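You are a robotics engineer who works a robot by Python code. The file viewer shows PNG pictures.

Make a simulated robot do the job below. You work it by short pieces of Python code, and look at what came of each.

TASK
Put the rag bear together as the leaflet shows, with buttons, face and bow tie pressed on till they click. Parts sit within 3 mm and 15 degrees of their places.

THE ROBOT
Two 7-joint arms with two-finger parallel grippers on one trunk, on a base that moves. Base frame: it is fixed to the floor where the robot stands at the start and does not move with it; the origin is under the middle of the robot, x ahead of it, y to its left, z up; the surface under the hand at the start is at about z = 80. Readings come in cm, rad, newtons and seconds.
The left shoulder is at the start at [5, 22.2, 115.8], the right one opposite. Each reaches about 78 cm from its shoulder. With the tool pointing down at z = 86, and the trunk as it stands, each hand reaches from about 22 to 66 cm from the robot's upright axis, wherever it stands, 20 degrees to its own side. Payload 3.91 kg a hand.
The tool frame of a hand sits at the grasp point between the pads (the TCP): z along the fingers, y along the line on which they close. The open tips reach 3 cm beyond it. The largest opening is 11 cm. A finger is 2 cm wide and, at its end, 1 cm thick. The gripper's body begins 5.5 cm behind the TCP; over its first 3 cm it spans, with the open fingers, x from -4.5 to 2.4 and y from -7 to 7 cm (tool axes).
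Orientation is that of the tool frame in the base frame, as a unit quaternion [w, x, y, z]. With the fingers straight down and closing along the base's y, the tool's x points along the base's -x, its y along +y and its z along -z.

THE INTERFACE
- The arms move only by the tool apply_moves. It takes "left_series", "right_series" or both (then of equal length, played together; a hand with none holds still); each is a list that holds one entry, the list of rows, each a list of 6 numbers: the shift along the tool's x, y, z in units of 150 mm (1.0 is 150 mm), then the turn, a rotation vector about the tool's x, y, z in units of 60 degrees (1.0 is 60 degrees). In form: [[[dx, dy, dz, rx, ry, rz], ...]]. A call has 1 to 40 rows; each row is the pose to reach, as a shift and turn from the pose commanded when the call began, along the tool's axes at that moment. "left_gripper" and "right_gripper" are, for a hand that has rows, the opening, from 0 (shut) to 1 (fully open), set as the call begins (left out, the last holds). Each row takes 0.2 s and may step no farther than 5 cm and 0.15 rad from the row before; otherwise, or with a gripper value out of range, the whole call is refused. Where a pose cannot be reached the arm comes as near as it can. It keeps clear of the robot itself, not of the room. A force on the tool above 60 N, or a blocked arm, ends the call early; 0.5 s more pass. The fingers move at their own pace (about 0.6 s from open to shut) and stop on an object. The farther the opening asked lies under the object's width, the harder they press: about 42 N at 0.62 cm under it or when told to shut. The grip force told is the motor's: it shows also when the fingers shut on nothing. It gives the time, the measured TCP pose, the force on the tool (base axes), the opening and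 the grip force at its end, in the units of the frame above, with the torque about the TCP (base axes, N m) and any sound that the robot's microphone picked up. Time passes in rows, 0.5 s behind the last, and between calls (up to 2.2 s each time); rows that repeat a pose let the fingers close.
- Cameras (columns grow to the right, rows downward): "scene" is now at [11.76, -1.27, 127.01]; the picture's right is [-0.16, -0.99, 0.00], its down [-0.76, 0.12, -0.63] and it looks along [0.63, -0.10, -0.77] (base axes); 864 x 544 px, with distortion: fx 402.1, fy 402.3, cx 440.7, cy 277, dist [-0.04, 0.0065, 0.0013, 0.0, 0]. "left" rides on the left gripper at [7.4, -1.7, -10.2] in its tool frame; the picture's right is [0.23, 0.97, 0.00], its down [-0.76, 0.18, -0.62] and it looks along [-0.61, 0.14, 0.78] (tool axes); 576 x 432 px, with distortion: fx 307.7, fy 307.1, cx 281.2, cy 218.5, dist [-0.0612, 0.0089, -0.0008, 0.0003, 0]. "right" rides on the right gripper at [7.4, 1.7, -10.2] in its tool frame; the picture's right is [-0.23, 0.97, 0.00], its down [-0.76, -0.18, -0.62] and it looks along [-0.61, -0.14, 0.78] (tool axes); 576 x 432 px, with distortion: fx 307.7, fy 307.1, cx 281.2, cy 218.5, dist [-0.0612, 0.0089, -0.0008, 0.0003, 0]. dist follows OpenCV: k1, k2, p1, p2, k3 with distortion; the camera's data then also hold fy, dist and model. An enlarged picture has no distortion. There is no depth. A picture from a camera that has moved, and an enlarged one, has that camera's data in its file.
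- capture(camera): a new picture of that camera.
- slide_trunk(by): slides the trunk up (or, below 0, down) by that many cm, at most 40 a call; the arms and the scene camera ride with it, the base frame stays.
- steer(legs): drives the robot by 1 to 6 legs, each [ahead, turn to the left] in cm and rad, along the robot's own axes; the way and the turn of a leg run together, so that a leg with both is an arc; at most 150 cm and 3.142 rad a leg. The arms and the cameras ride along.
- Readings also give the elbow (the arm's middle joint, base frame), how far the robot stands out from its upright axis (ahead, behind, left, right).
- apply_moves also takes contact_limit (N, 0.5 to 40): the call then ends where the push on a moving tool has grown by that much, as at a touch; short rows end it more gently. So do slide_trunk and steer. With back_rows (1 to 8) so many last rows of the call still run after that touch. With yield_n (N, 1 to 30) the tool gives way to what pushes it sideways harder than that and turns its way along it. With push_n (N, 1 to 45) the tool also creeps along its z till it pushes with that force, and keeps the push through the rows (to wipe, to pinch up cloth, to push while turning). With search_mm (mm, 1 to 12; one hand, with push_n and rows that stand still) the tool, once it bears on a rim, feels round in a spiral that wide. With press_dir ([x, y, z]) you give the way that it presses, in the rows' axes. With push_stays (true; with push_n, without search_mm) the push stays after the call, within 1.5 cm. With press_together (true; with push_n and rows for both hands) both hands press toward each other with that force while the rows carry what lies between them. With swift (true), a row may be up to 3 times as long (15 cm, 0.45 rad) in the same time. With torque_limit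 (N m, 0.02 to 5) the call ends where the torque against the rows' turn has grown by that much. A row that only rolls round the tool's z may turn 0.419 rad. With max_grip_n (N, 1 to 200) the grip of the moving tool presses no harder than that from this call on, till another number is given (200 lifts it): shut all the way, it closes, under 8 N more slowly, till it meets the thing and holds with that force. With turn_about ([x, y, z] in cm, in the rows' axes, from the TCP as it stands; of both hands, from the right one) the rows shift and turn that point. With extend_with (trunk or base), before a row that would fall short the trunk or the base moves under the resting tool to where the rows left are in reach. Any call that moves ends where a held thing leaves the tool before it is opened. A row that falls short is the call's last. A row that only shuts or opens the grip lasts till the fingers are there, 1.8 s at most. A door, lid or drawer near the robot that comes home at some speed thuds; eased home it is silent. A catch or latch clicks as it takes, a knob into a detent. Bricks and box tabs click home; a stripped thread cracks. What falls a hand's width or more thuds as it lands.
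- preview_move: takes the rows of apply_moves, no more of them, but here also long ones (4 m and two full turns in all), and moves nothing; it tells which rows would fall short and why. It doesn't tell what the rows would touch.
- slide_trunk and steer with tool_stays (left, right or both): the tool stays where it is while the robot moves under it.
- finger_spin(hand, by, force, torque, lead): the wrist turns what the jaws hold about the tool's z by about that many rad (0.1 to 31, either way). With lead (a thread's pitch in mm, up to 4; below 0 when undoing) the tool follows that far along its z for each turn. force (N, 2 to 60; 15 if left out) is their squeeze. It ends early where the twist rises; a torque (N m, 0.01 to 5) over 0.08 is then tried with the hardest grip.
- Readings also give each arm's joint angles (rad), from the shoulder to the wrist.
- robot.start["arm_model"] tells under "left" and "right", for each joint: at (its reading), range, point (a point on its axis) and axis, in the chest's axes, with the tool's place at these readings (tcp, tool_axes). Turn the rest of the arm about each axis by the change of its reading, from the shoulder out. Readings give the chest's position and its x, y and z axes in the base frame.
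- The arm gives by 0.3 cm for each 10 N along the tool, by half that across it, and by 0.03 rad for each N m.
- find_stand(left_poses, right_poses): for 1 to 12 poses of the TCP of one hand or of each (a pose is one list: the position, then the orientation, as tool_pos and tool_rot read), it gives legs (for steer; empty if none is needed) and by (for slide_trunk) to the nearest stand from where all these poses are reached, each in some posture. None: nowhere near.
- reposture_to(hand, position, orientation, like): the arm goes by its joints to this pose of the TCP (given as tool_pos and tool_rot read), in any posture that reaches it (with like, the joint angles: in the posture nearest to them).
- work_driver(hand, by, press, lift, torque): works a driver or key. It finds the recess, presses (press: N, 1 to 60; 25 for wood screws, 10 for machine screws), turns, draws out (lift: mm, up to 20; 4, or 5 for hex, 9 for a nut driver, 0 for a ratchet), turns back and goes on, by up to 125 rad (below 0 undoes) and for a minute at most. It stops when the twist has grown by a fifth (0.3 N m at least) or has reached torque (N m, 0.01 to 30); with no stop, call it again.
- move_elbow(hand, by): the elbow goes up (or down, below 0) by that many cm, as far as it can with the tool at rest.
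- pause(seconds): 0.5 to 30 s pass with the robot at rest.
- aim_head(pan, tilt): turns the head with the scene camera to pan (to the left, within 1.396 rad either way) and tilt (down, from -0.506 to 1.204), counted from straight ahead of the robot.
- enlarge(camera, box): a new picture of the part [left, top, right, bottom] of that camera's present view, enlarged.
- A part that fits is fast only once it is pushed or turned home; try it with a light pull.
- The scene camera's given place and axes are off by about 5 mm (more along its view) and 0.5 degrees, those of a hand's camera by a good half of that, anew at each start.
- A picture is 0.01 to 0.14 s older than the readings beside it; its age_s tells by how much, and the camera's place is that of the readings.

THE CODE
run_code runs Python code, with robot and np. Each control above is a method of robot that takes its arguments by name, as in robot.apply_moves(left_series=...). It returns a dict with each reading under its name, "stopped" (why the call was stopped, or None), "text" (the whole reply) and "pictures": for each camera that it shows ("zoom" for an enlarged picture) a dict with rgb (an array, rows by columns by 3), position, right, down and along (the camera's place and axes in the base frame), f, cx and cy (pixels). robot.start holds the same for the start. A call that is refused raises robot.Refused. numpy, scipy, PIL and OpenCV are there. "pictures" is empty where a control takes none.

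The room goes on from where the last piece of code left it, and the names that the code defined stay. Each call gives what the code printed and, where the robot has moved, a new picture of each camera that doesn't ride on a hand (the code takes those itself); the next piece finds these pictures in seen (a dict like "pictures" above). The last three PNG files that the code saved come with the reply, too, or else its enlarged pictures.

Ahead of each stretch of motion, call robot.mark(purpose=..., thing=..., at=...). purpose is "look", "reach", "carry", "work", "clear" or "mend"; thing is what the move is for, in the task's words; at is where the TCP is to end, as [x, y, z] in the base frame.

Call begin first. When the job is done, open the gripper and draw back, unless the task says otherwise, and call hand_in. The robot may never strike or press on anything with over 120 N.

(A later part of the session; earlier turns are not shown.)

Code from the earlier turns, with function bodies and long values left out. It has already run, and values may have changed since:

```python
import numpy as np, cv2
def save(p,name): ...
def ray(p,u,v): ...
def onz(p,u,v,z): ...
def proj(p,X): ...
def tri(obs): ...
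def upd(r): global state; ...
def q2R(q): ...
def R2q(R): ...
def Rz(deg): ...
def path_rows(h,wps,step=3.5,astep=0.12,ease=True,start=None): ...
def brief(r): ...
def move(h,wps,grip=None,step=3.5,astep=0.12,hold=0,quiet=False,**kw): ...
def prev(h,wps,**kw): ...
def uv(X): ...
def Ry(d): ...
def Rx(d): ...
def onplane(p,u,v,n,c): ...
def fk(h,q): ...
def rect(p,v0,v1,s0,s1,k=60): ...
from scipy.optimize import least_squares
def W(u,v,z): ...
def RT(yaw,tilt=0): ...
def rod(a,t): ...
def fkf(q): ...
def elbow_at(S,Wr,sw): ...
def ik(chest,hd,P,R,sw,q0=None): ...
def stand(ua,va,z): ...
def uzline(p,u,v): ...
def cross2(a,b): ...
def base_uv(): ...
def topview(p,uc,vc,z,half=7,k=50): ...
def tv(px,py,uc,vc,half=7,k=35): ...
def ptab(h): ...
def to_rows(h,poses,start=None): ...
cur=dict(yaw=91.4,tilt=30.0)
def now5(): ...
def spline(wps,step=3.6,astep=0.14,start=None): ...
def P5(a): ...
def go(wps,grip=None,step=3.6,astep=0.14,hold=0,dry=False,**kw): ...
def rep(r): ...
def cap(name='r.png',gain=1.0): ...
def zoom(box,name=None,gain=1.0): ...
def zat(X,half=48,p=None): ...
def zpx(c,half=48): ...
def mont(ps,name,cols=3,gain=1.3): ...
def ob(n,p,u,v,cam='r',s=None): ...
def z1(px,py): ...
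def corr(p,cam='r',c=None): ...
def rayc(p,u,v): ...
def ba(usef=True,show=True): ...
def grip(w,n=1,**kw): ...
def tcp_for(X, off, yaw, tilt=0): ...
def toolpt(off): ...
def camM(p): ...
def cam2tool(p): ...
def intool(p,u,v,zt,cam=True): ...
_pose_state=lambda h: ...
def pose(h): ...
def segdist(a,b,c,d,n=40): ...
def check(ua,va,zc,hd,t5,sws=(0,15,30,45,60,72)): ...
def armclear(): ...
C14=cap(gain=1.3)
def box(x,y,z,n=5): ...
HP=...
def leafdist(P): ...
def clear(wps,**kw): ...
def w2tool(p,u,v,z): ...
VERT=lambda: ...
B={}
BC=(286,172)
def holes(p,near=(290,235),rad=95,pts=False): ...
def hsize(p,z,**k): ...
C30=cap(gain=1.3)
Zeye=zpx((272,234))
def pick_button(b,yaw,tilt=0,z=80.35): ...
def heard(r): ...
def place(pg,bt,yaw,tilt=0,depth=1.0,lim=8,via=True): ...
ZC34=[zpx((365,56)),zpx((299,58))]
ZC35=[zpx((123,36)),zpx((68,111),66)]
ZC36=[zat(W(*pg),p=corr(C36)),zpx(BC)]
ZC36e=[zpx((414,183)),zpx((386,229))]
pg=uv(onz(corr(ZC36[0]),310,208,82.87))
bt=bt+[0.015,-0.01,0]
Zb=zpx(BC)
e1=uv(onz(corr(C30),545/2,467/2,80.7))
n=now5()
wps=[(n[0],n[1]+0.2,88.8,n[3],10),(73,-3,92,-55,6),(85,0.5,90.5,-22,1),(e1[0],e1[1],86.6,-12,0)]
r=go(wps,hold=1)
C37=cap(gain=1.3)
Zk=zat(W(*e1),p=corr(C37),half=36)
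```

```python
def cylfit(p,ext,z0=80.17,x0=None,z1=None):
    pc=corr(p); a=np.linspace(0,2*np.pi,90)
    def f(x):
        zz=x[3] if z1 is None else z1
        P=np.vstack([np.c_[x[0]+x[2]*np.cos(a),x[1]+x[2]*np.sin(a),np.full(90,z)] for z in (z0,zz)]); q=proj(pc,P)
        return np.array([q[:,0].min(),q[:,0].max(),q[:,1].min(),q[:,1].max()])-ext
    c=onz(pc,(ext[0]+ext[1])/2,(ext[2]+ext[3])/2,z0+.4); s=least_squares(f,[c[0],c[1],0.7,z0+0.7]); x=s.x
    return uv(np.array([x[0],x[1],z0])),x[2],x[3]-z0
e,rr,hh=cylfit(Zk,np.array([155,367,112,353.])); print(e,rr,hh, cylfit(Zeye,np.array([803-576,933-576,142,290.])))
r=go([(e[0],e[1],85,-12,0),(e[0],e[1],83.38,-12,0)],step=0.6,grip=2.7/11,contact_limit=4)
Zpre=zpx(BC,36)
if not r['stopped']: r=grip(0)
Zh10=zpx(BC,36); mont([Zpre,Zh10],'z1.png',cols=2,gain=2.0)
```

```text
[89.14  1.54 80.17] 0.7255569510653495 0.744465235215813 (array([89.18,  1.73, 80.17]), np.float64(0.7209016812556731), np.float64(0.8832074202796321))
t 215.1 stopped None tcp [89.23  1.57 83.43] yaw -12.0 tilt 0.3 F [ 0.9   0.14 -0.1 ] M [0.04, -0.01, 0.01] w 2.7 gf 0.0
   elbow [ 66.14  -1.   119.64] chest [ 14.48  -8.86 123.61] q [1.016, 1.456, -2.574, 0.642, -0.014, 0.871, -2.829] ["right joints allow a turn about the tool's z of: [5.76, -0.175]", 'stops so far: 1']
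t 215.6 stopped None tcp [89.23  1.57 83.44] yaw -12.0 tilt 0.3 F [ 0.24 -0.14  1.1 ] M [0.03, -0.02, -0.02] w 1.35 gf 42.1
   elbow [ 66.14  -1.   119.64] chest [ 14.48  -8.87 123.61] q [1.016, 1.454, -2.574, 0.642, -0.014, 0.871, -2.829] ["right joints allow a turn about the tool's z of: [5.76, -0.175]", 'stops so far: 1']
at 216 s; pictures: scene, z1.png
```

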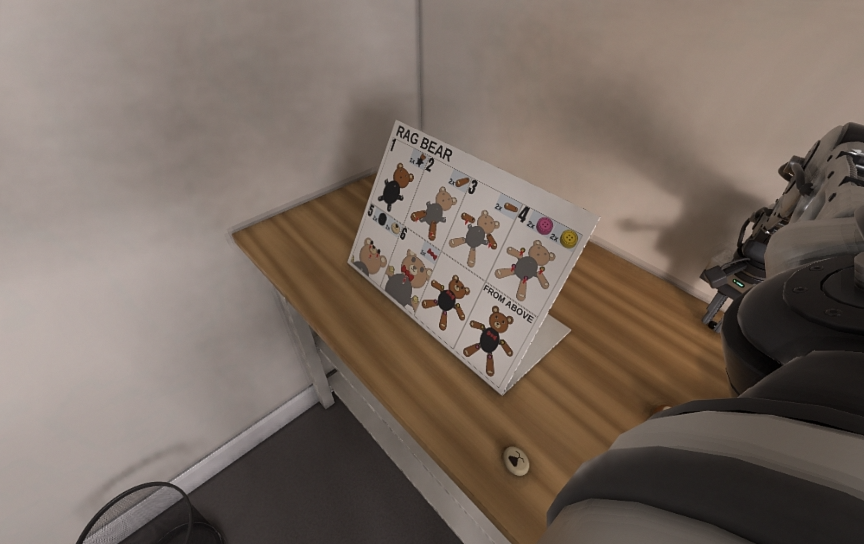

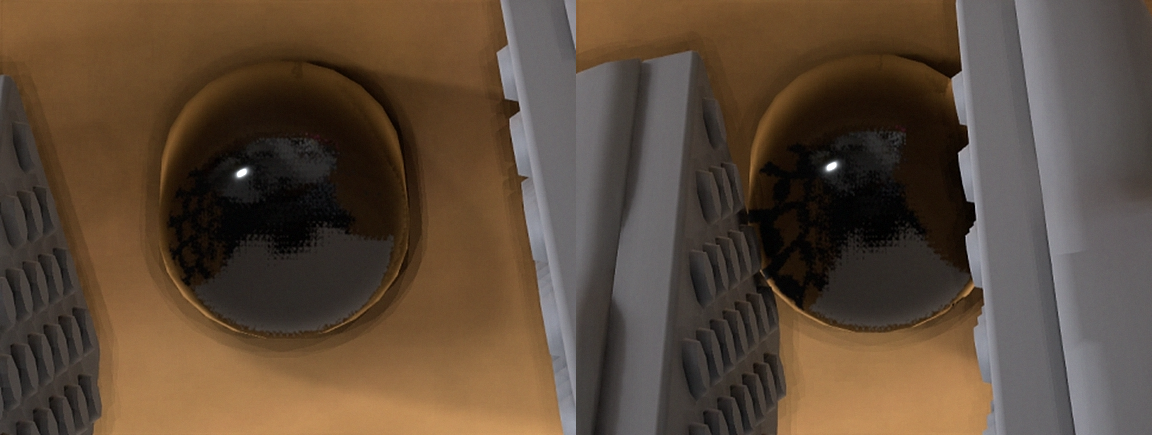

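```python
e,rr,hh=cylfit(Zh10,np.array([172,422,54,331.5])); t,R=cam2tool(Zh10); bt=R.inv().apply(W(*e)-t); print(e,rr,hh,bt)
print('eyeL',tri([(corr(ZC34[0]),389,102),(corr(ZC36e[0]),876-576,242)]),'eyeR',tri([(corr(ZC34[0]),351,341),(corr(ZC36e[1]),1445-1152,242)]))
pg=uv(onz(corr(ZC34[0]),351,341,84.75)); print(pg)
robot.mark(purpose='carry',thing='eye',at=list(W(pg[0],pg[1],87.6)))
n=now5()
wps=[(n[0]-0.3,n[1]-0.3,87.5,-12,0),(85.5,-7,92,-14,0),(pg[0]+3.8,pg[1]-0.8,91,-15,0)]
clear(wps); go(wps+[(pg[0],pg[1],87.5,-15,0)],dry=True)
r=go(wps,hold=1); C38=cap(gain=1.3)
ZC38=[zat(W(*pg),p=corr(C38),half=36),zpx(BC,36),zat(W(*B['eyeL']),p=corr(C38),half=36),zat(W(*B['muzS']),p=corr(C38),half=36)]; mont(ZC38,'z1.png',cols=2)
```

```text
[89.28  1.67 80.17] 0.7273619484979834 0.7309456774229375 [-0.03  0.1   3.27]
eyeL (array([ 70.68, -30.43,  84.67]), [0.127, 0.127]) eyeR (array([ 69.42, -34.84,  84.66]), [0.129, 0.129])
[ 75.93 -15.72  84.75]
clearance leaflet 18.1 wall 1.8
10 every row is in reach
t 217.9 stopped None tcp [ 79.48 -16.38  91.33] yaw -14.8 tilt 0.4 F [-0.33 -0.71  0.1 ] M [0.01, 0.0, -0.03] w 1.34 gf 42.0
   elbow [ 59.9  -20.7  131.29] chest [ 14.42  -8.81 123.73] q [1.086, 2.292, -2.183, 1.445, -0.92, 0.724, -2.571] ["right joints allow a turn about the tool's z of: [6.283, -0.524]", 'stops so far: 1']
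at 218 s; pictures: scene, r.png, z1.png
```

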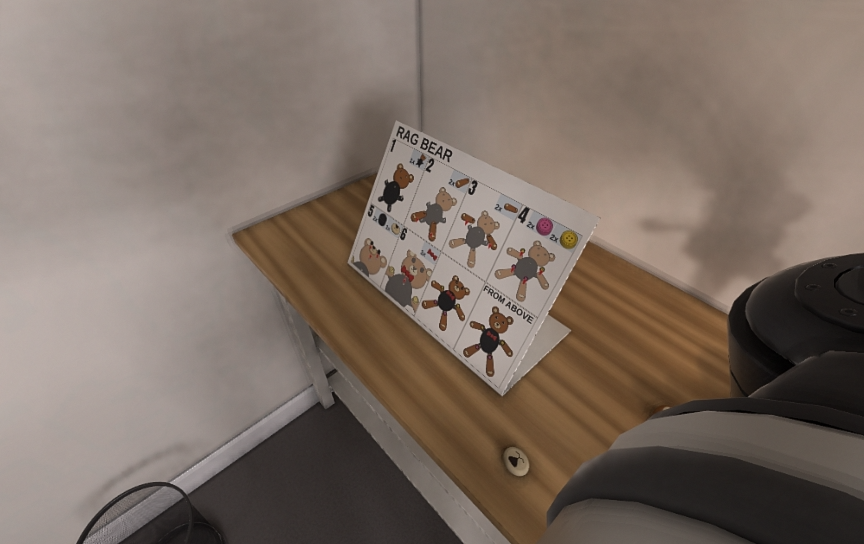

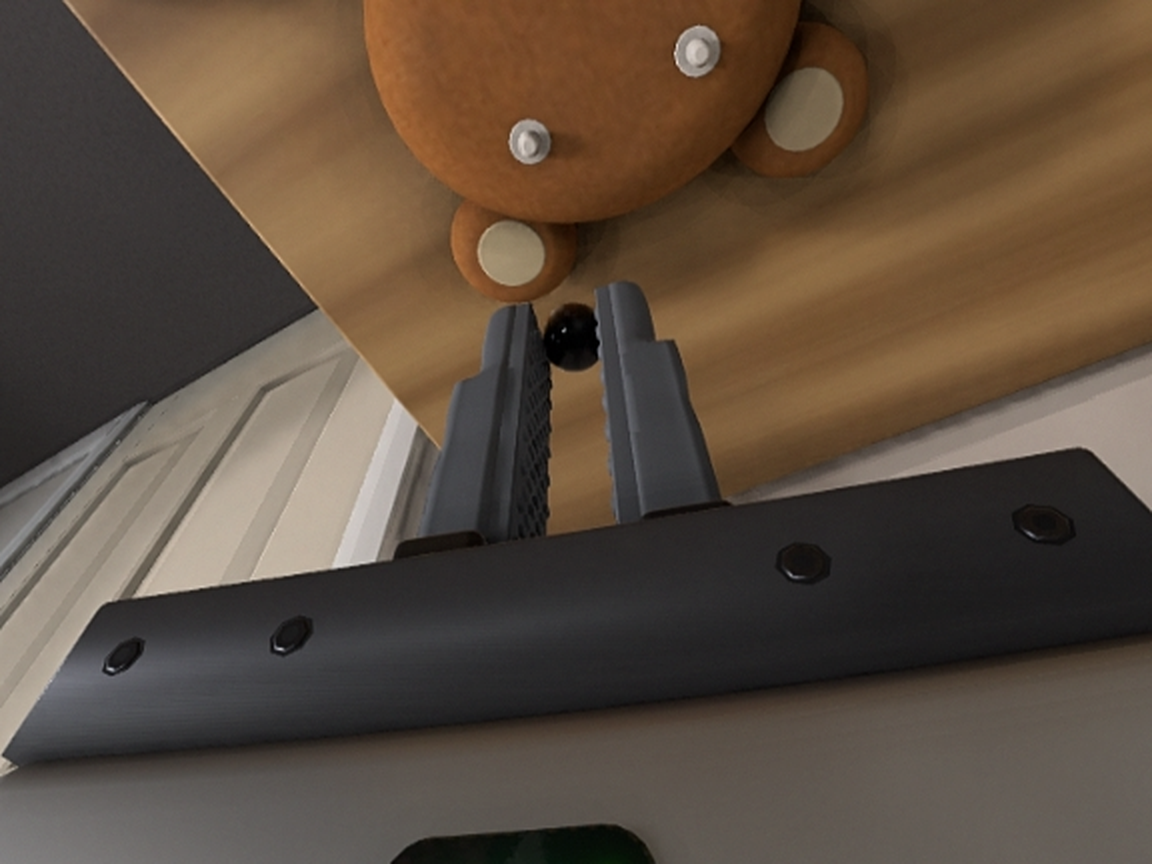

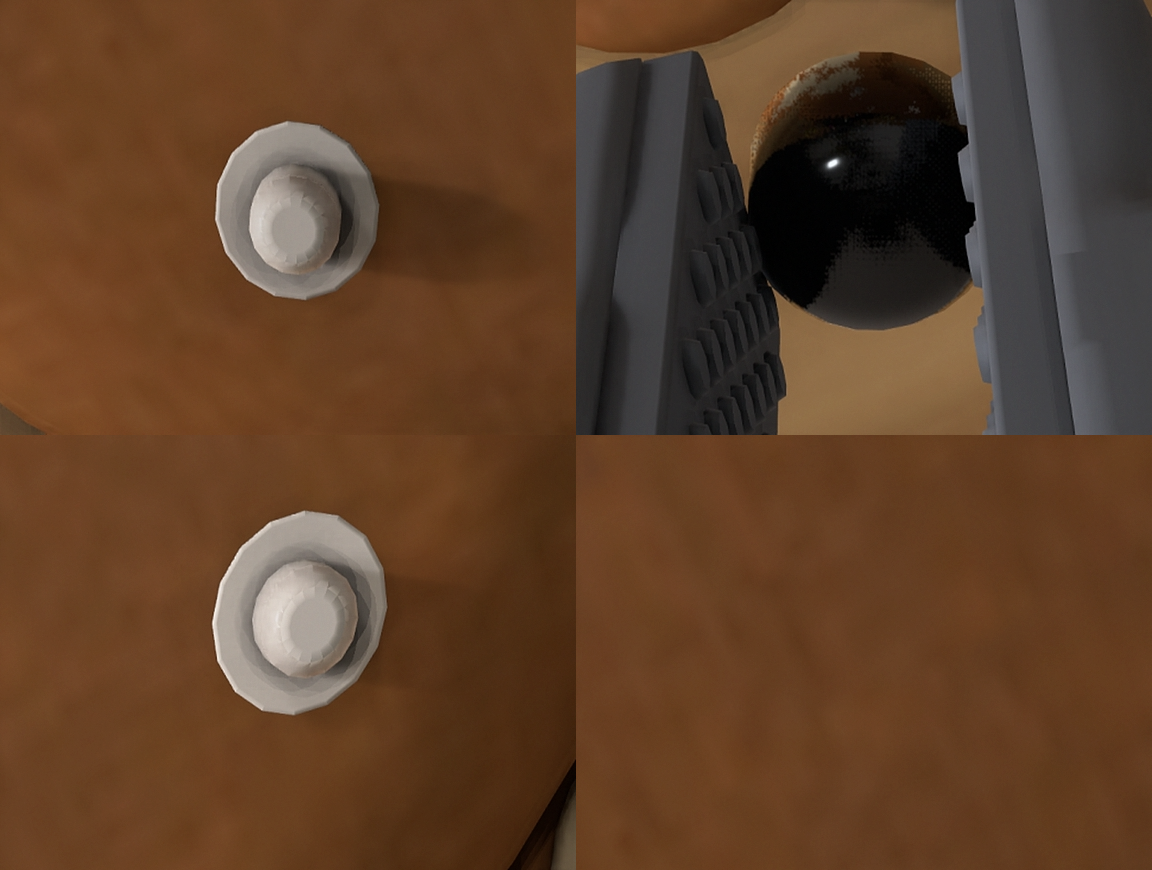

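```python
pg=uv(onz(corr(ZC38[0]),293,230,84.72)); B['eyeR']=pg; B['eyeL']=uv(onz(corr(ZC38[2]),314,623-435,84.72)); print(pg,B['eyeL'])
r=place(pg,bt,-15,0,depth=1.1)
Zb=zpx(BC,60); mont([Zb],'z1.png',cols=1,gain=1.5)
```

```text
[ 75.96 -15.74  84.72] [ 76.01 -11.14  84.72]
t 219.0 stopped None tcp [ 75.82 -15.96  88.38] yaw -15.3 tilt 0.4 F [-0.36  0.94  0.  ] M [-0.01, -0.02, 0.0] w 1.34 gf 42.0
   elbow [ 60.18 -20.53 131.13] chest [ 14.42  -8.81 123.73] q [1.08, 2.285, -2.271, 1.571, -0.956, 0.571, -2.492] ["right joints allow a turn about the tool's z of: [6.283, -0.698]", 'stops so far: 1']
off [ 0.1   0.12 -0.38]
t 220.6 stopped stopped in row 5 (right hand): the force on the tool changed by as much as was asked; the commanded pose now lies on the row's line, as far along as the tool got tcp [ 76.08 -15.74  88.13] yaw -14.7 tilt 0.3 F [-1.06  1.27  3.2 ] M [0.05, 0.03, 0.02] w 1.34 gf 42.3
   elbow [ 60.21 -20.52 131.09] chest [ 14.38  -8.8  123.73] q [1.084, 2.274, -2.279, 1.566, -0.962, 0.562, -2.492] ["right joints allow a turn about the tool's z of: [6.283, -0.698]", 'stops so far: 1', "stopped in row 5 (right hand): the force on the tool changed by as much as was asked; the commanded pose now lies on the row's line, as far along as the tool got"]
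part bottom [ 76.15 -15.66  84.86] off / sunk [-0.19 -0.08 -0.14] []
at 221 s; pictures: scene, z1.png
```

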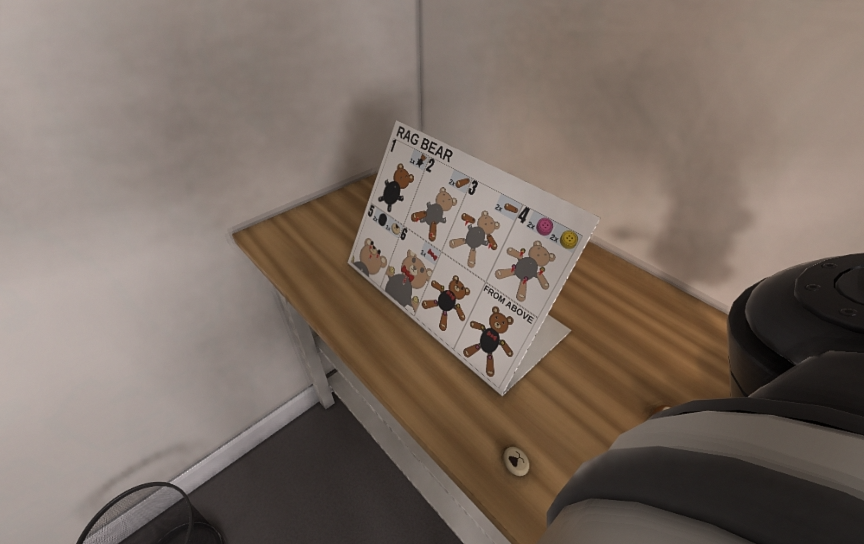

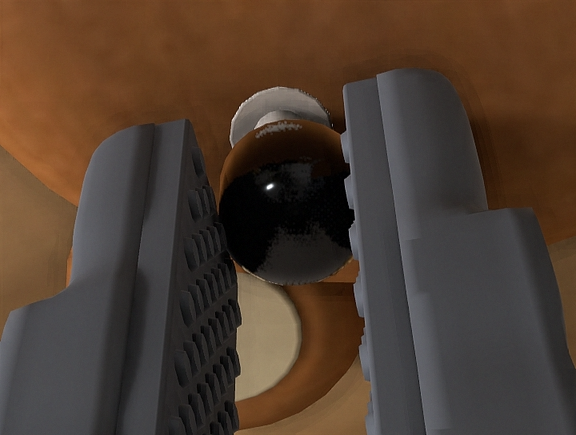

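```python
zc=84.25
cA=uv(onz(corr(ZC38[0]),297,210,zc)); rA=np.linalg.norm(onz(corr(ZC38[0]),216,213,zc)-onz(corr(ZC38[0]),379,207,zc))/2; print('collar',cA,rA)
Q=np.array([uv(onz(corr(Zb),u,v,zc)) for u,v in [(230,135),(236,113),(255,95),(281,87),(306,93),(325,108),(333,124)]])[:,:2]
s=least_squares(lambda c:np.linalg.norm(Q-c,axis=1)-rA,cA[:2]); print('collar now',s.x,s.fun)
d=s.x-toolpt(bt)[:2]; print(d)
n=now5()
r=go([(n[0]+0.85*d[0],n[1]+0.85*d[1],n[2]+0.12,n[3],0)],step=0.5)
robot.mark(purpose='work',thing='eye',at=list(W(pg[0],pg[1],87.6)))
r=upd(robot.apply_moves(right_series=[[[0,0,0,0,0,0]]*2],push_n=10,search_mm=3)); rep(r)
print('bottom',toolpt(bt),pg-toolpt(bt),heard(r))
Zb=zpx(BC,60); mont([Zb],'z1.png',cols=1,gain=1.5)
```

```text
collar [ 75.95 -15.73  84.25] 0.5416231229707913
collar now [ 75.89 -15.63] [-0.    0.   -0.    0.01 -0.   -0.   -0.  ]
[-0.27  0.03]
t 221.1 stopped None tcp [ 76.07 -15.82  88.31] yaw -15.3 tilt 0.4 F [-0.55 -0.25 -0.6 ] M [-0.02, 0.0, 0.02] w 1.34 gf 42.0
   elbow [ 60.28 -20.4  130.8 ] chest [ 14.42  -8.81 123.73] q [1.068, 2.271, -2.271, 1.573, -0.962, 0.564, -2.477] ["right joints allow a turn about the tool's z of: [6.283, -0.698]", 'stops so far: 1']
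t 223.3 stopped stopped in row 2 (right hand): it sank and bears again, or is held from two sides; the commanded pose is now the measured one tcp [ 75.77 -15.7   87.74] yaw -15.3 tilt 0.2 F [-1.88  0.84  3.9 ] M [0.03, 0.03, -0.01] w 1.34 gf 42.3
   elbow [ 60.27 -20.44 130.65] chest [ 14.37  -8.81 123.72] q [1.098, 2.267, -2.295, 1.559, -0.955, 0.562, -2.491] ["right joints allow a turn about the tool's z of: [6.283, -0.698]", 'the right tool went since the first touch: [-0.02, 0.02, 0.04]', 'heard: snap', 'stops so far: 1', 'stopped in row 2 (right hand): it sank and bears again, or is held from two sides; the commanded pose is now the measured one']
bottom [ 75.81 -15.61  84.47] [ 0.15 -0.12  0.25] ['heard: snap']
at 223 s; pictures: scene, z1.png
```

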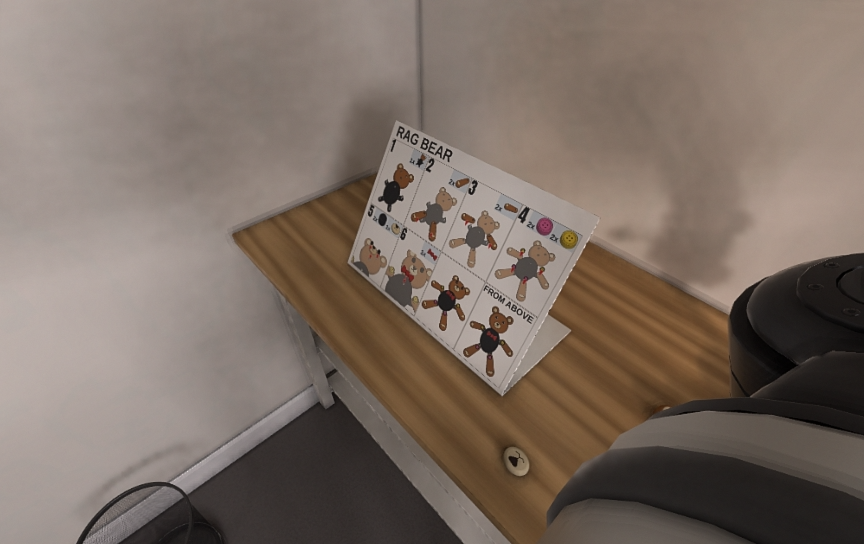

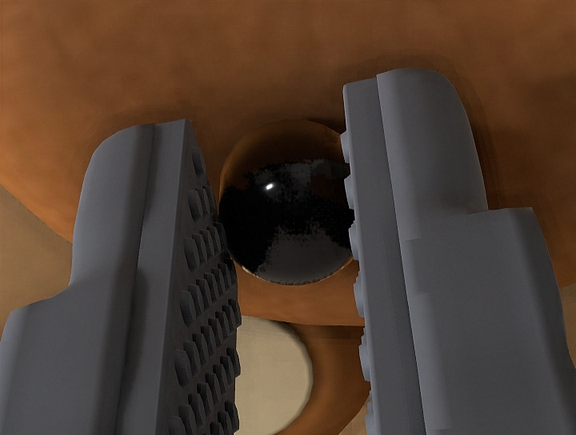

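```python
robot.mark(purpose='clear',thing='eye',at=list(W(76,-15.5,92)))
r=grip(2.7); n=now5()
e2,rr,hh=cylfit(ZC35[0],np.array([199,395,86,287.])); print(e2,rr,hh)
robot.mark(purpose='reach',thing='second eye',at=list(W(e2[0],e2[1],83.4)))
wps=[(n[0],n[1],91,-15,0),(72,-8,103,-45,0),(66,4,116,-85,0)]
clear(wps); go(wps,dry=True); r=go(wps,step=4); C39=cap(gain=1.3)
h0=base_uv()[1]
r=upd(robot.steer(legs=[[27,np.radians(90.3-h0)]])); cur['yaw']+=base_uv()[1]-h0; rep(r); print(base_uv(),cur)
wps=[(75,36,113.5,-88,0),(78,38.3,104,-90,0),(e2[0],e2[1],88,-90,0)]
clear(wps+[(e2[0],e2[1],83.4,-90,0)]); go(wps+[(e2[0],e2[1],83.4,-90,0)],dry=True)
```

```text
t 223.8 stopped None tcp [ 76.03 -15.85  87.54] yaw -15.4 tilt 0.4 F [0.48 0.54 0.4 ] M [-0.02, 0.01, -0.01] w 2.76 gf 0.2
   elbow [ 60.42 -20.39 130.7 ] chest [ 14.41  -8.81 123.73] q [1.103, 2.267, -2.299, 1.553, -0.953, 0.564, -2.496] ["right joints allow a turn about the tool's z of: [6.283, -0.698]", 'stops so far: 1']
[78.83 40.57 80.17] 0.20947489534946268 3.936047987479185
clearance leaflet 15.5 wall 14.9
12 right hand would fall short: row 7, 8, 9, 10, 11, 12 (row 7: joint 2 at its end (1 is at the shoulder); short by 0.7 cm and 0.035 rad; another posture of the arm reaches the last pose; with extend_with the robot looks for a place from which the rows are in reach)
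t 226.2 stopped None tcp [ 71.32  -6.41 104.88] yaw -49.8 tilt 0.2 F [ 0.57 -0.57  0.4 ] M [-0.01, 0.04, -0.05] w 2.76 gf 0.0
   elbow [ 54.29  -5.   147.25] chest [ 14.41  -8.81 123.78] q [0.038, 2.56, -1.649, 2.007, 0.005, 0.552, -2.344] ['right hand out of reach, approached as far as the arm can: row 7 (row 7: joint 2 at its end (1 is at the shoulder); short by 0.9 cm and 0.035 rad)', "right joints allow a turn about the tool's z of: [6.283, -0.698]", 'stops so far: 1']
t 228.4 stopped None tcp [ 71.28  20.69 104.81] yaw -49.4 tilt 0.1 F [ 0.27 -0.24 -0.1 ] M [-0.04, -0.01, 0.02] w 2.76 gf 0.1
   elbow [ 54.77  21.5  147.51] chest [ 14.34  17.56 123.56] q [0.042, 2.56, -1.651, 2.007, 0.003, 0.55, -2.342] ['stops so far: 1']
(array([14.03, 17.57]), np.float64(90.28665428019018)) {'yaw': np.float64(-84.54163376389535), 'tilt': np.float64(0.0)}
clearance leaflet 2.2 wall 11.5
15 right hand would fall short: row 2, 3, 4, 5, 6, 7, 8, 9, 10, 11 (row 2: joint 1, 2 at its end (1 is at the shoulder); short by 2.3 cm and 0.0 rad; another posture of the arm reaches the last pose; with extend_with the robot looks for a place from which the rows are in reach)
at 228 s; pictures: scene, r.png
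```

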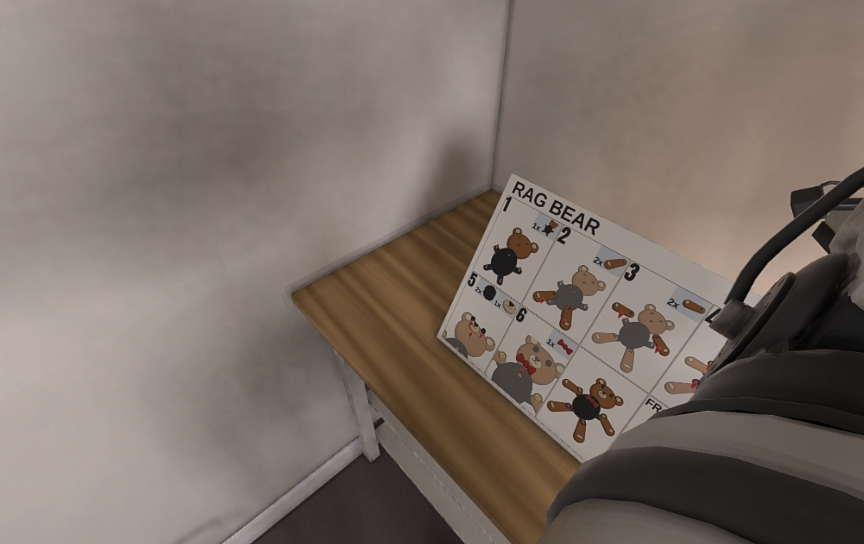

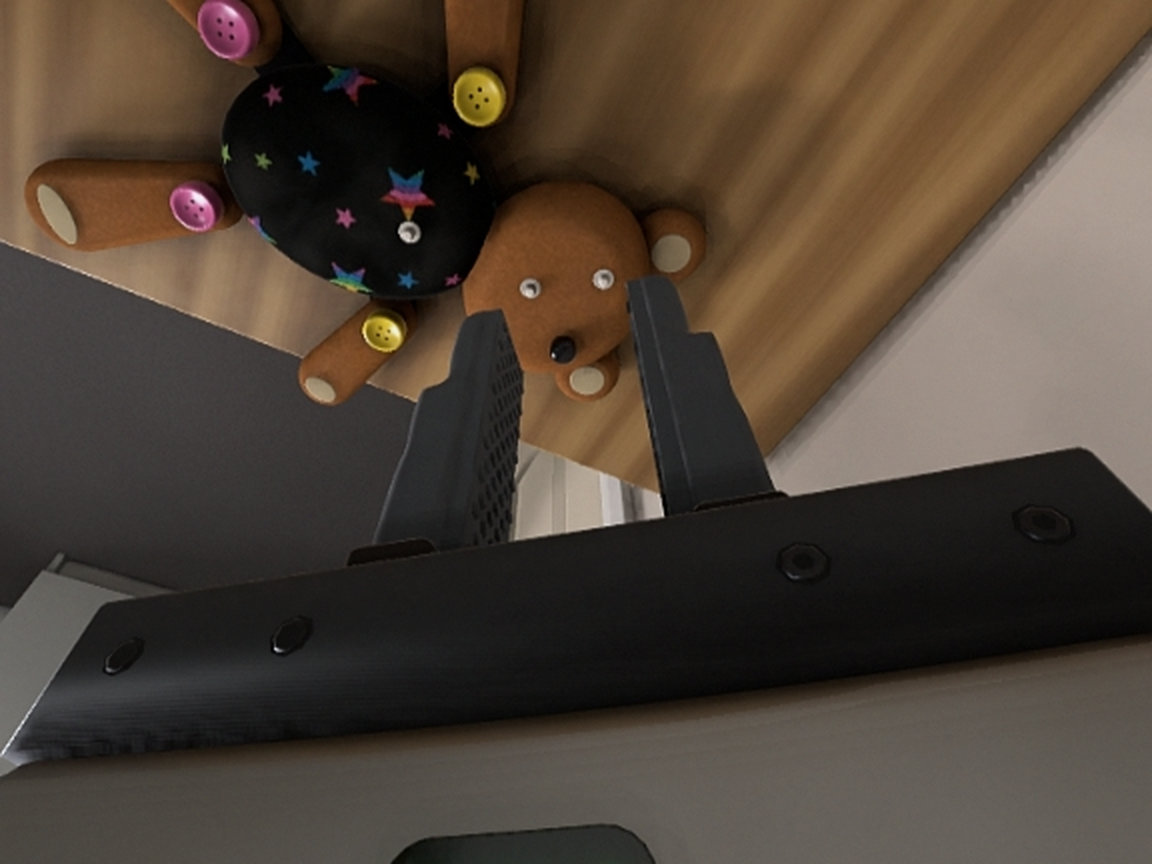

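```python
cur['yaw']=ptab('right')[1]; Sx=corr(seen['scene'],'s')
print('leaflet',[uv(onz(Sx,u,v,z)) for u,v,z in [(513,174,106.5),(437,337,80)]])
p,R=pose('right'); print('hand clearance',leafdist(p+R.apply(HP))); armclear()
def cylpos(p,ext,r=0.726,h=0.74,z0=80.17):
    pc=corr(p); a=np.linspace(0,2*np.pi,90)
    def f(x):
        q=proj(pc,np.vstack([np.c_[x[0]+r*np.cos(a),x[1]+r*np.sin(a),np.full(90,z)] for z in (z0,z0+h)])); return np.array([q[:,0].min(),q[:,0].max(),q[:,1].min(),q[:,1].max()])-ext
    c=onz(pc,(ext[0]+ext[1])/2,(ext[2]+ext[3])/2,z0+.4); s=least_squares(f,c[:2]); return uv(np.r_[s.x,z0]),s.fun
e2,res=cylpos(ZC35[0],np.array([199,395,86,287.])); print(e2,res)
for wps in ([(77,24,103,-60,0),(78.3,34,97,-80,0),(e2[0],e2[1],88,-90,0)],[(79,23,101,-60,0),(80,32,93,-80,0),(e2[0],e2[1],88,-90,0)]):
    clear(wps); go(wps+[(e2[0],e2[1],83.4,-90,0)],dry=True)
check(14.3,17.6,123.6,90.3,(e2[0],e2[1],88,-90,0),sws=(0,20,40,60))
check(14.3,17.6,123.6,90.3,(71.3,20.7,104.8,-49.4,0),sws=(-20,0,20,40,60))
```

```text
leaflet [array([ 65.03,  60.47, 106.5 ]), array([50.26, 60.92, 80.  ])]
hand clearance (np.float64(2.4267741830506737), np.float64(18.772509515812615))
   clear to leaflet top: fore 18.3 upper 33.0 hand 6.2
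[78.62 39.67 80.17] [ 2.88 -3.07  1.01 -1.37]
clearance leaflet 3.8 wall 11.6
11 every row is in reach
clearance leaflet 3.7 wall 9.9
11 every row is in reach
0 [-0.86  2.05 -0.65  1.34 -0.    0.54 -1.19] 0.0 elbow [ 63.36  33.53 130.73] fore 11.5 upper 23.8
20 [-0.51  1.88 -0.69  1.34 -0.6   0.6  -0.8 ] 0.0 elbow [ 65.17  28.13 129.78] fore 11.8 upper 22.7
40 [ 0.19  1.74 -1.11  1.34 -1.06  0.77 -0.56] 0.0 elbow [ 66.12  23.11 127.07] fore 11.6 upper 20.2
60 [ 1.48  1.75 -2.1   1.34 -1.39  0.97 -0.46] 0.0 elbow [ 66.09  19.1  122.91] fore 10.8 upper 16.3
-20 [-0.31  2.54 -1.65  2.01  0.61  0.64 -2.85] 0.0 elbow [ 55.04  29.73 145.88] fore 18.3 upper 32.9
0 [ 0.04  2.56 -1.65  2.01 -0.    0.55 -2.34] 0.0 elbow [ 54.57  21.67 147.31] fore 18.3 upper 33.1
20 [ 0.38  2.57 -1.64  1.99 -0.6   0.65 -1.83] 0.05 elbow [ 54.42  13.84 145.72] fore 18.3 upper 32.9
40 [ 0.72  2.57 -1.61  1.98 -1.    0.89 -1.52] 0.22 elbow [ 54.46   7.03 141.51] fore 18.3 upper 32.3
60 [ 1.06  2.57 -1.59  1.97 -1.27  1.18 -1.37] 0.37 elbow [ 54.49   1.97 135.25] fore 18.4 upper 30.7
at 228 s; pictures: scene
```

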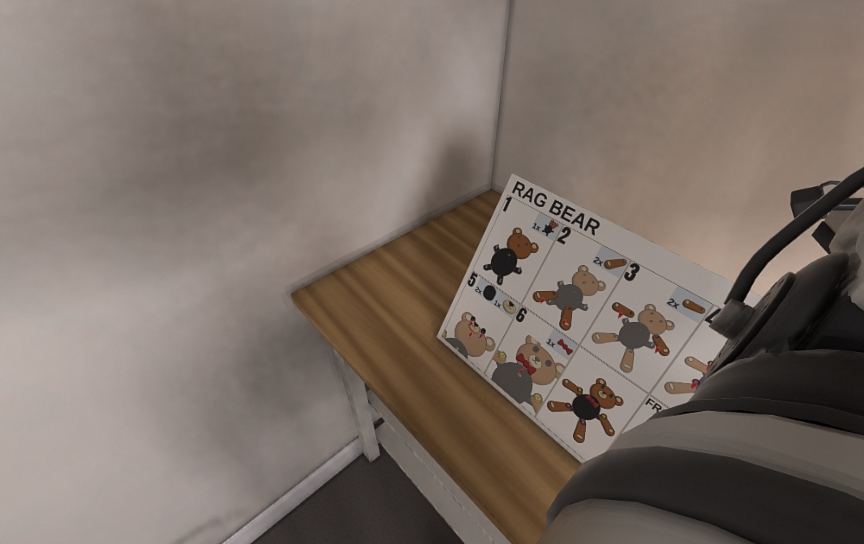

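```python
_go=go
def go(wps,grip=None,step=3.6,astep=0.14,hold=0,dry=False,**kw):
    if not dry:
        rows=to_rows('right',[P5(a) for a in spline(wps,step,astep)]); t=robot.preview_move(right_series=[rows])['text']
        if 'every row is in reach' not in t: raise RuntimeError(t)
    r=_go(wps,grip,step,astep,hold,dry,**kw)
    if r is not None and 'out of reach' in r['text']:
        cur['yaw']+=(ptab('right')[1]-cur['yaw']+180)%360-180; raise RuntimeError('fell short')
    return r
wps=[(79,23,102,-62,0),(80,32,95,-82,0),(e2[0],e2[1],87.5,-90,0)]
clear(wps); r=go(wps,step=3,hold=1); armclear(); C40=cap(gain=1.3)
Zk=zat(W(e2[0],e2[1],80.6),p=corr(C40),half=36); mont([Zk],'z1.png',cols=1,gain=2.0)
```

```text
clearance leaflet 3.8 wall 10.0
t 231.9 stopped None tcp [78.61 39.53 87.48] yaw -90.1 tilt 0.3 F [-0.3   0.33  0.6 ] M [0.0, -0.02, -0.01] w 2.76 gf 0.0
   elbow [ 63.4   34.55 130.29] chest [ 14.41  17.58 123.73] q [-0.93, 2.073, -0.646, 1.335, 0.122, 0.531, -1.271] ["right joints allow a turn about the tool's z of: [4.538, -2.269]", 'stops so far: 1']
   clear to leaflet top: fore 11.3 upper 23.6 hand 13.5
at 232 s; pictures: scene, r.png, z1.png
```

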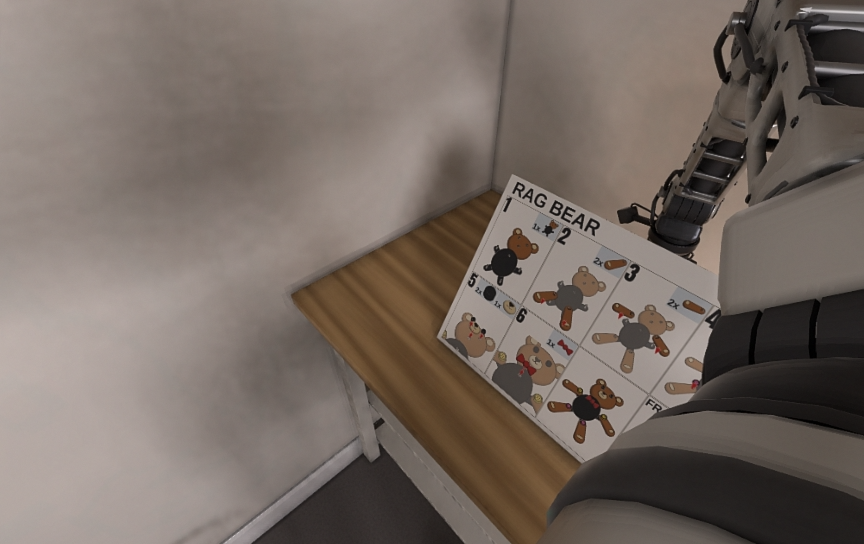

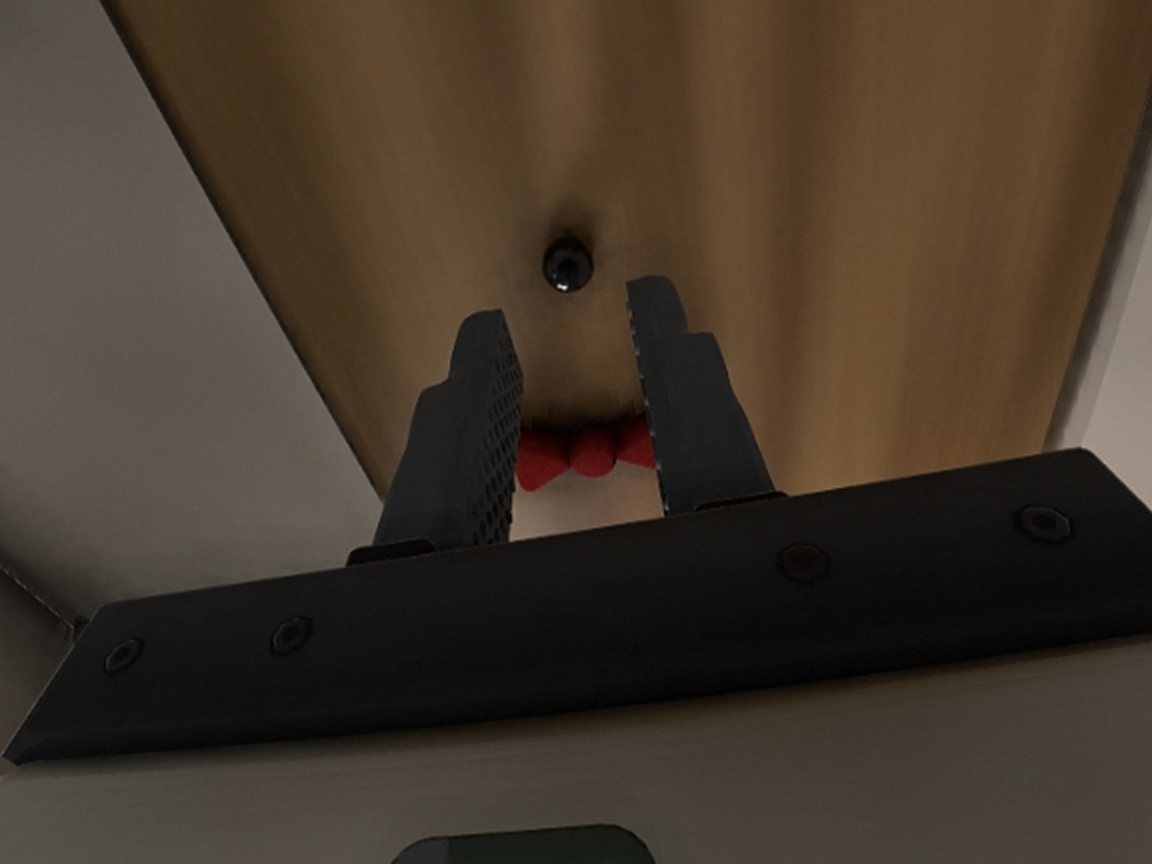

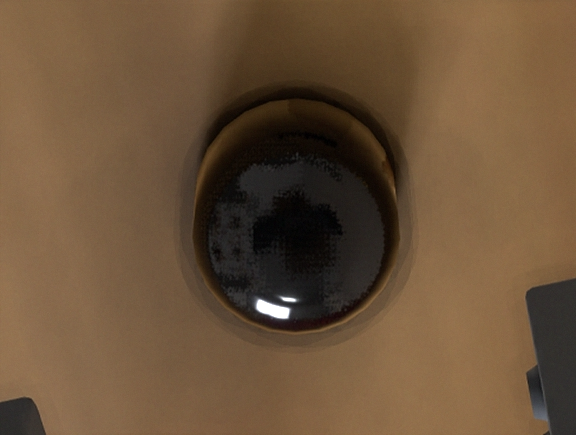

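```python
e,res=cylpos(Zk,np.array([193,400,99,333.])); print(e,res)
r=go([(e[0],e[1],85,-90,0),(e[0],e[1],83.38,-90,0)],step=0.6,contact_limit=4); armclear()
Zpre=zpx(BC,36)
if not r['stopped']: r=grip(0)
Zh11=zpx(BC,36); mont([Zpre,Zh11],'z1.png',cols=2,gain=2.2)
n=now5()
for wps in ([(n[0]+0.2,n[1],88,-90,0),(79.5,36,102,-90,0),(77,35,114,-90,0),(70,35,117,-90,0)],[(n[0]+0.2,n[1]-0.3,87,-90,0),(80,31,93,-90,0),(81,22,97,-90,0)]):
    clear(wps); go(wps,dry=True)
```

```text
[78.67 39.68 80.17] [ 1.47 -1.47  0.2  -0.3 ]
t 234.2 stopped None tcp [78.65 39.73 83.45] yaw -89.6 tilt 0.2 F [ 0.34 -0.12 -0.9 ] M [-0.02, 0.0, 0.0] w 2.76 gf 0.2
   elbow [ 64.55  32.65 126.61] chest [ 14.46  17.64 123.74] q [-1.091, 1.939, -0.386, 1.229, -0.126, 0.515, -1.121] ["right joints allow a turn about the tool's z of: [4.189, -2.269]", 'stops so far: 1']
   clear to leaflet top: fore 9.8 upper 20.1 hand 14.3
t 234.8 stopped None tcp [78.65 39.74 83.45] yaw -89.6 tilt 0.2 F [-0.33 -0.3   0.2 ] M [0.0, -0.01, 0.05] w 1.36 gf 42.1
   elbow [ 64.55  32.65 126.61] chest [ 14.44  17.65 123.72] q [-1.089, 1.939, -0.387, 1.229, -0.124, 0.515, -1.121] ["right joints allow a turn about the tool's z of: [4.189, -2.269]", 'stops so far: 1']
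clearance leaflet 8.4 wall 10.8
12 every row is in reach
clearance leaflet 9.0 wall 9.3
8 every row is in reach
at 235 s; pictures: scene, z1.png
```

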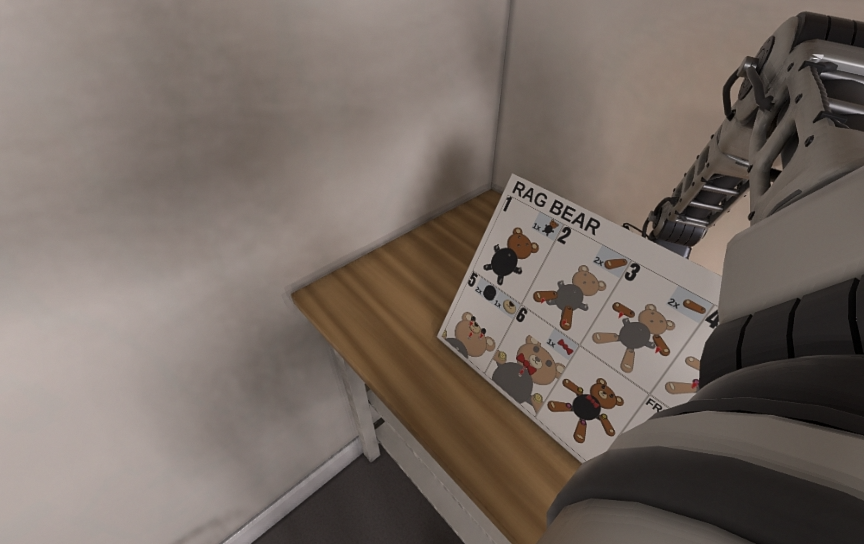

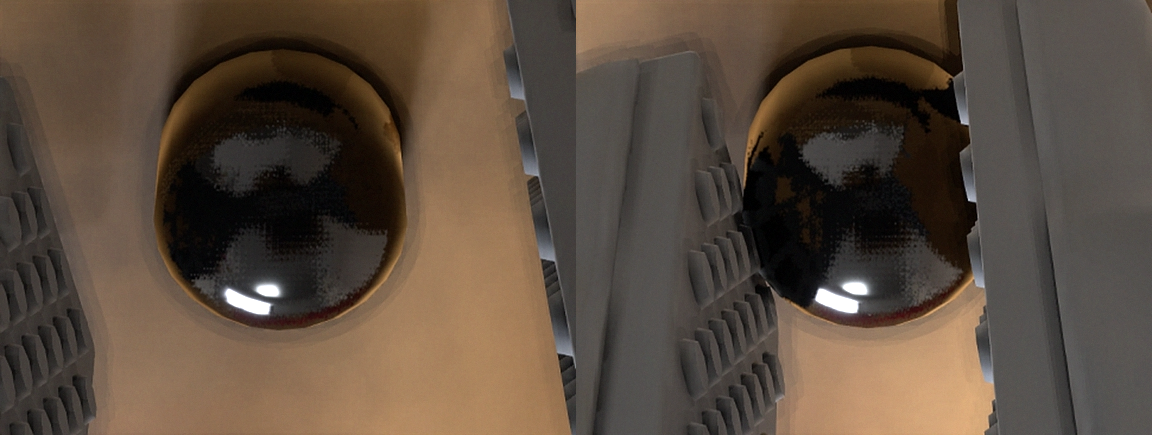

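```python
e,res=cylpos(Zh11,np.array([166,418,46,326.])); t,R=cam2tool(Zh11); bt=R.inv().apply(W(*e)-t); print(bt,res)
robot.mark(purpose='carry',thing='second eye',at=list(W(76,-11.1,87.7)))
wps=[(n[0]+0.2,n[1]-0.3,87,-90,0),(80,32,94,-90,0),(80,24,99,-90,0)]
clear(wps); r=go(wps); armclear()
r=upd(robot.steer(legs=[[-26.3,0]])); rep(r); print(base_uv())
pg=B['eyeL']
wps=[(77.5,-9.5,95,-90,0),(pg[0],pg[1]-2.0,91.2,-90,0)]
go(wps+[(pg[0],pg[1],87.5,-90,0)],dry=True)
```

```text
[0.01 0.08 3.28] [ 1.03 -1.03  0.76 -0.92]
clearance leaflet 9.0 wall 10.3
t 236.8 stopped None tcp [79.84 24.18 99.02] yaw -90.2 tilt 0.3 F [ 0.14 -0.9   0.5 ] M [0.01, 0.01, -0.02] w 1.36 gf 42.7
   elbow [ 61.43  23.72 140.02] chest [ 14.37  17.64 123.33] q [-0.033, 2.225, -1.536, 1.59, 0.019, 0.639, -1.555] ["right joints allow a turn about the tool's z of: [5.236, -2.094]", 'stops so far: 1']
   clear to leaflet top: fore 18.7 upper 29.8 hand 14.9
t 238.9 stopped None tcp [80.19 -2.76 98.92] yaw -90.4 tilt 0.2 F [-0.19  1.09  0.2 ] M [0.0, 0.02, 0.0] w 1.36 gf 42.0
   elbow [ 61.57  -2.99 140.09] chest [ 14.57  -9.08 123.4 ] q [-0.04, 2.224, -1.531, 1.587, 0.017, 0.641, -1.55] ['stops so far: 1']
(array([14.9 , -8.91]), np.float64(90.34395005970325))
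7 every row is in reach
at 239 s; pictures: scene
```

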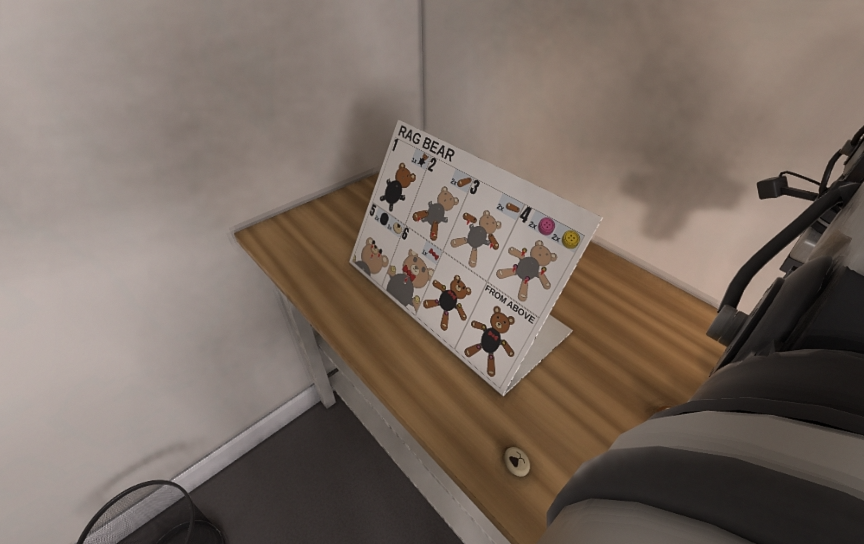

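```python
wps=[(77.5,-9.0,95,-90,0),(pg[0],pg[1]-1.5,91.0,-90,0)]
r=go(wps,step=3,hold=1); C41=cap(gain=1.3)
ZC41=[zat(W(*pg),p=corr(C41),half=36),zpx(BC,36)]; mont(ZC41,'z1.png',cols=2)
```

```text
t 241.3 stopped None tcp [ 76.1  -12.57  91.19] yaw -89.8 tilt 0.1 F [ 0.32 -0.43  0.3 ] M [-0.02, -0.03, 0.0] w 1.36 gf 42.2
   elbow [ 63.33  -8.6  135.74] chest [ 14.56  -9.1  123.4 ] q [0.346, 2.098, -1.997, 1.656, 0.066, 0.412, -1.84] ["right joints allow a turn about the tool's z of: [5.585, -2.094]", 'stops so far: 1']
at 241 s; pictures: scene, r.png, z1.png
```

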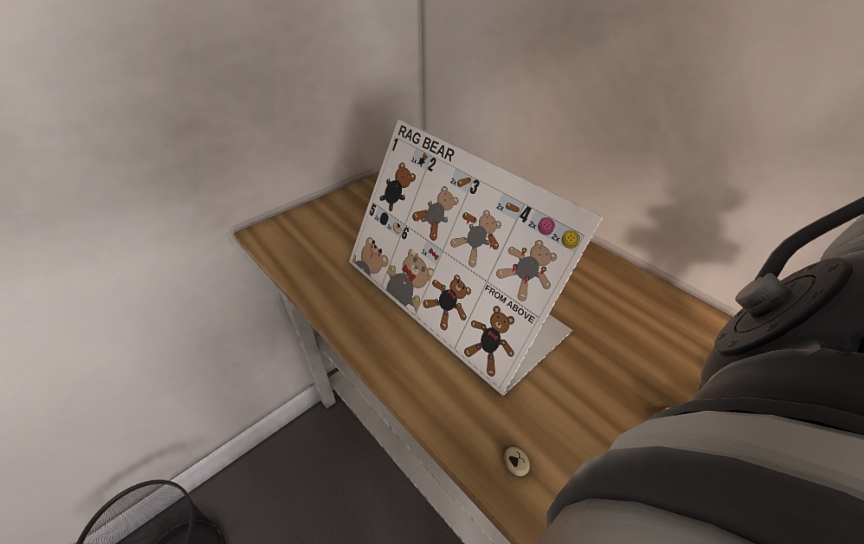

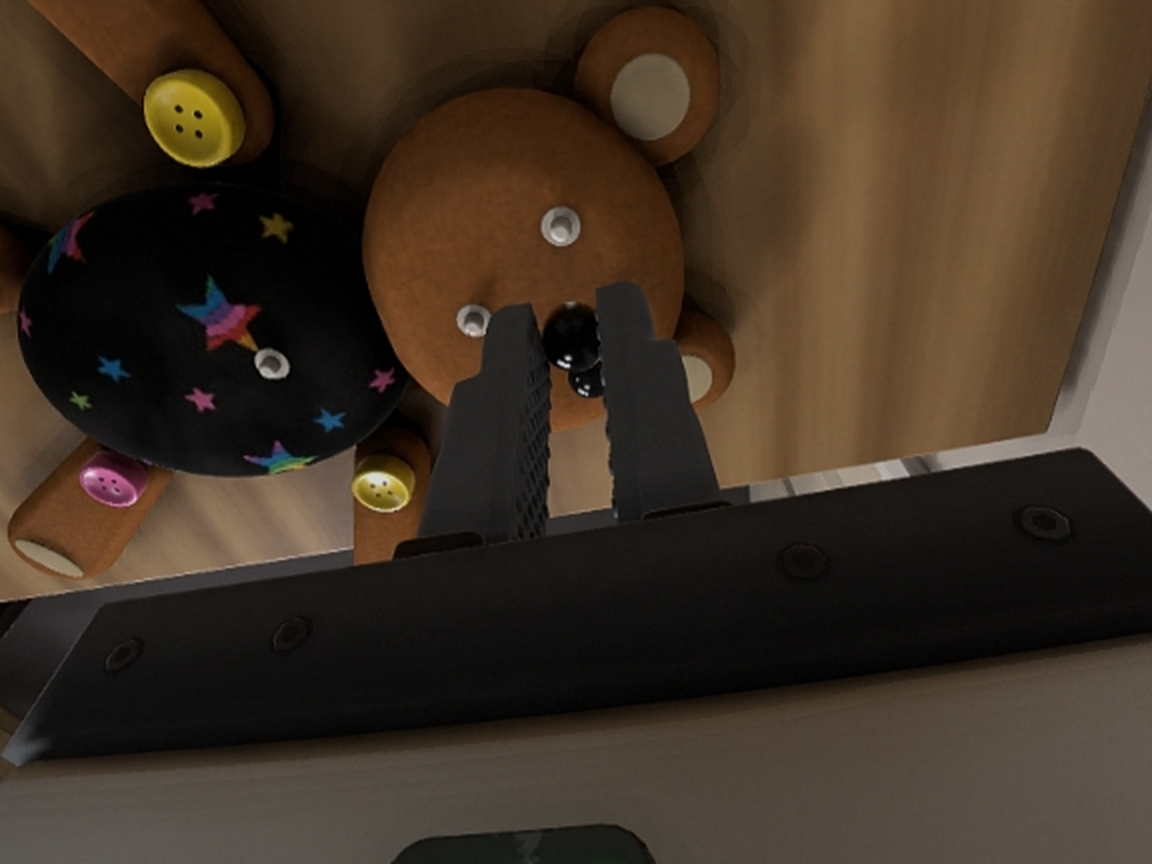

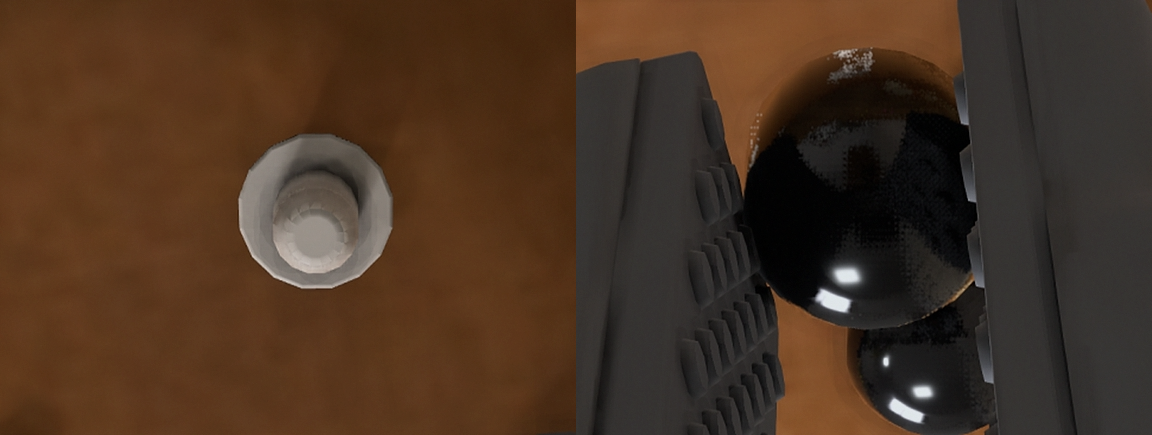

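```python
ZC41m=[zpx((237,161),36),zpx((136,182),36)]
pg=uv(onz(corr(ZC41[0]),315,237,84.8)); B['eyeL']=pg; print(pg)
T=tcp_for(pg+[0,0,0.45],bt,-90)
r=go([(T[0],T[1]-0.2,T[2]+1.0,-90,0),(T[0],T[1],T[2],-90,0)],step=1.2,hold=1)
print('off by pose',pg-toolpt(bt))
Zb=zpx((283,158),36); mont([Zb],'z1.png',cols=1,gain=1.5)
```

```text
[ 76.16 -11.27  84.8 ]
t 242.3 stopped None tcp [ 76.01 -11.19  88.45] yaw -90.4 tilt 0.2 F [0.09 0.44 0.1 ] M [-0.02, 0.03, -0.03] w 1.36 gf 42.2
   elbow [ 64.2   -8.31 133.62] chest [ 14.55  -9.1  123.4 ] q [0.353, 2.016, -1.986, 1.627, 0.077, 0.365, -1.806] ["right joints allow a turn about the tool's z of: [5.585, -2.094]", 'stops so far: 1']
off by pose [ 0.07 -0.1  -0.36]
at 242 s; pictures: scene, z1.png
```

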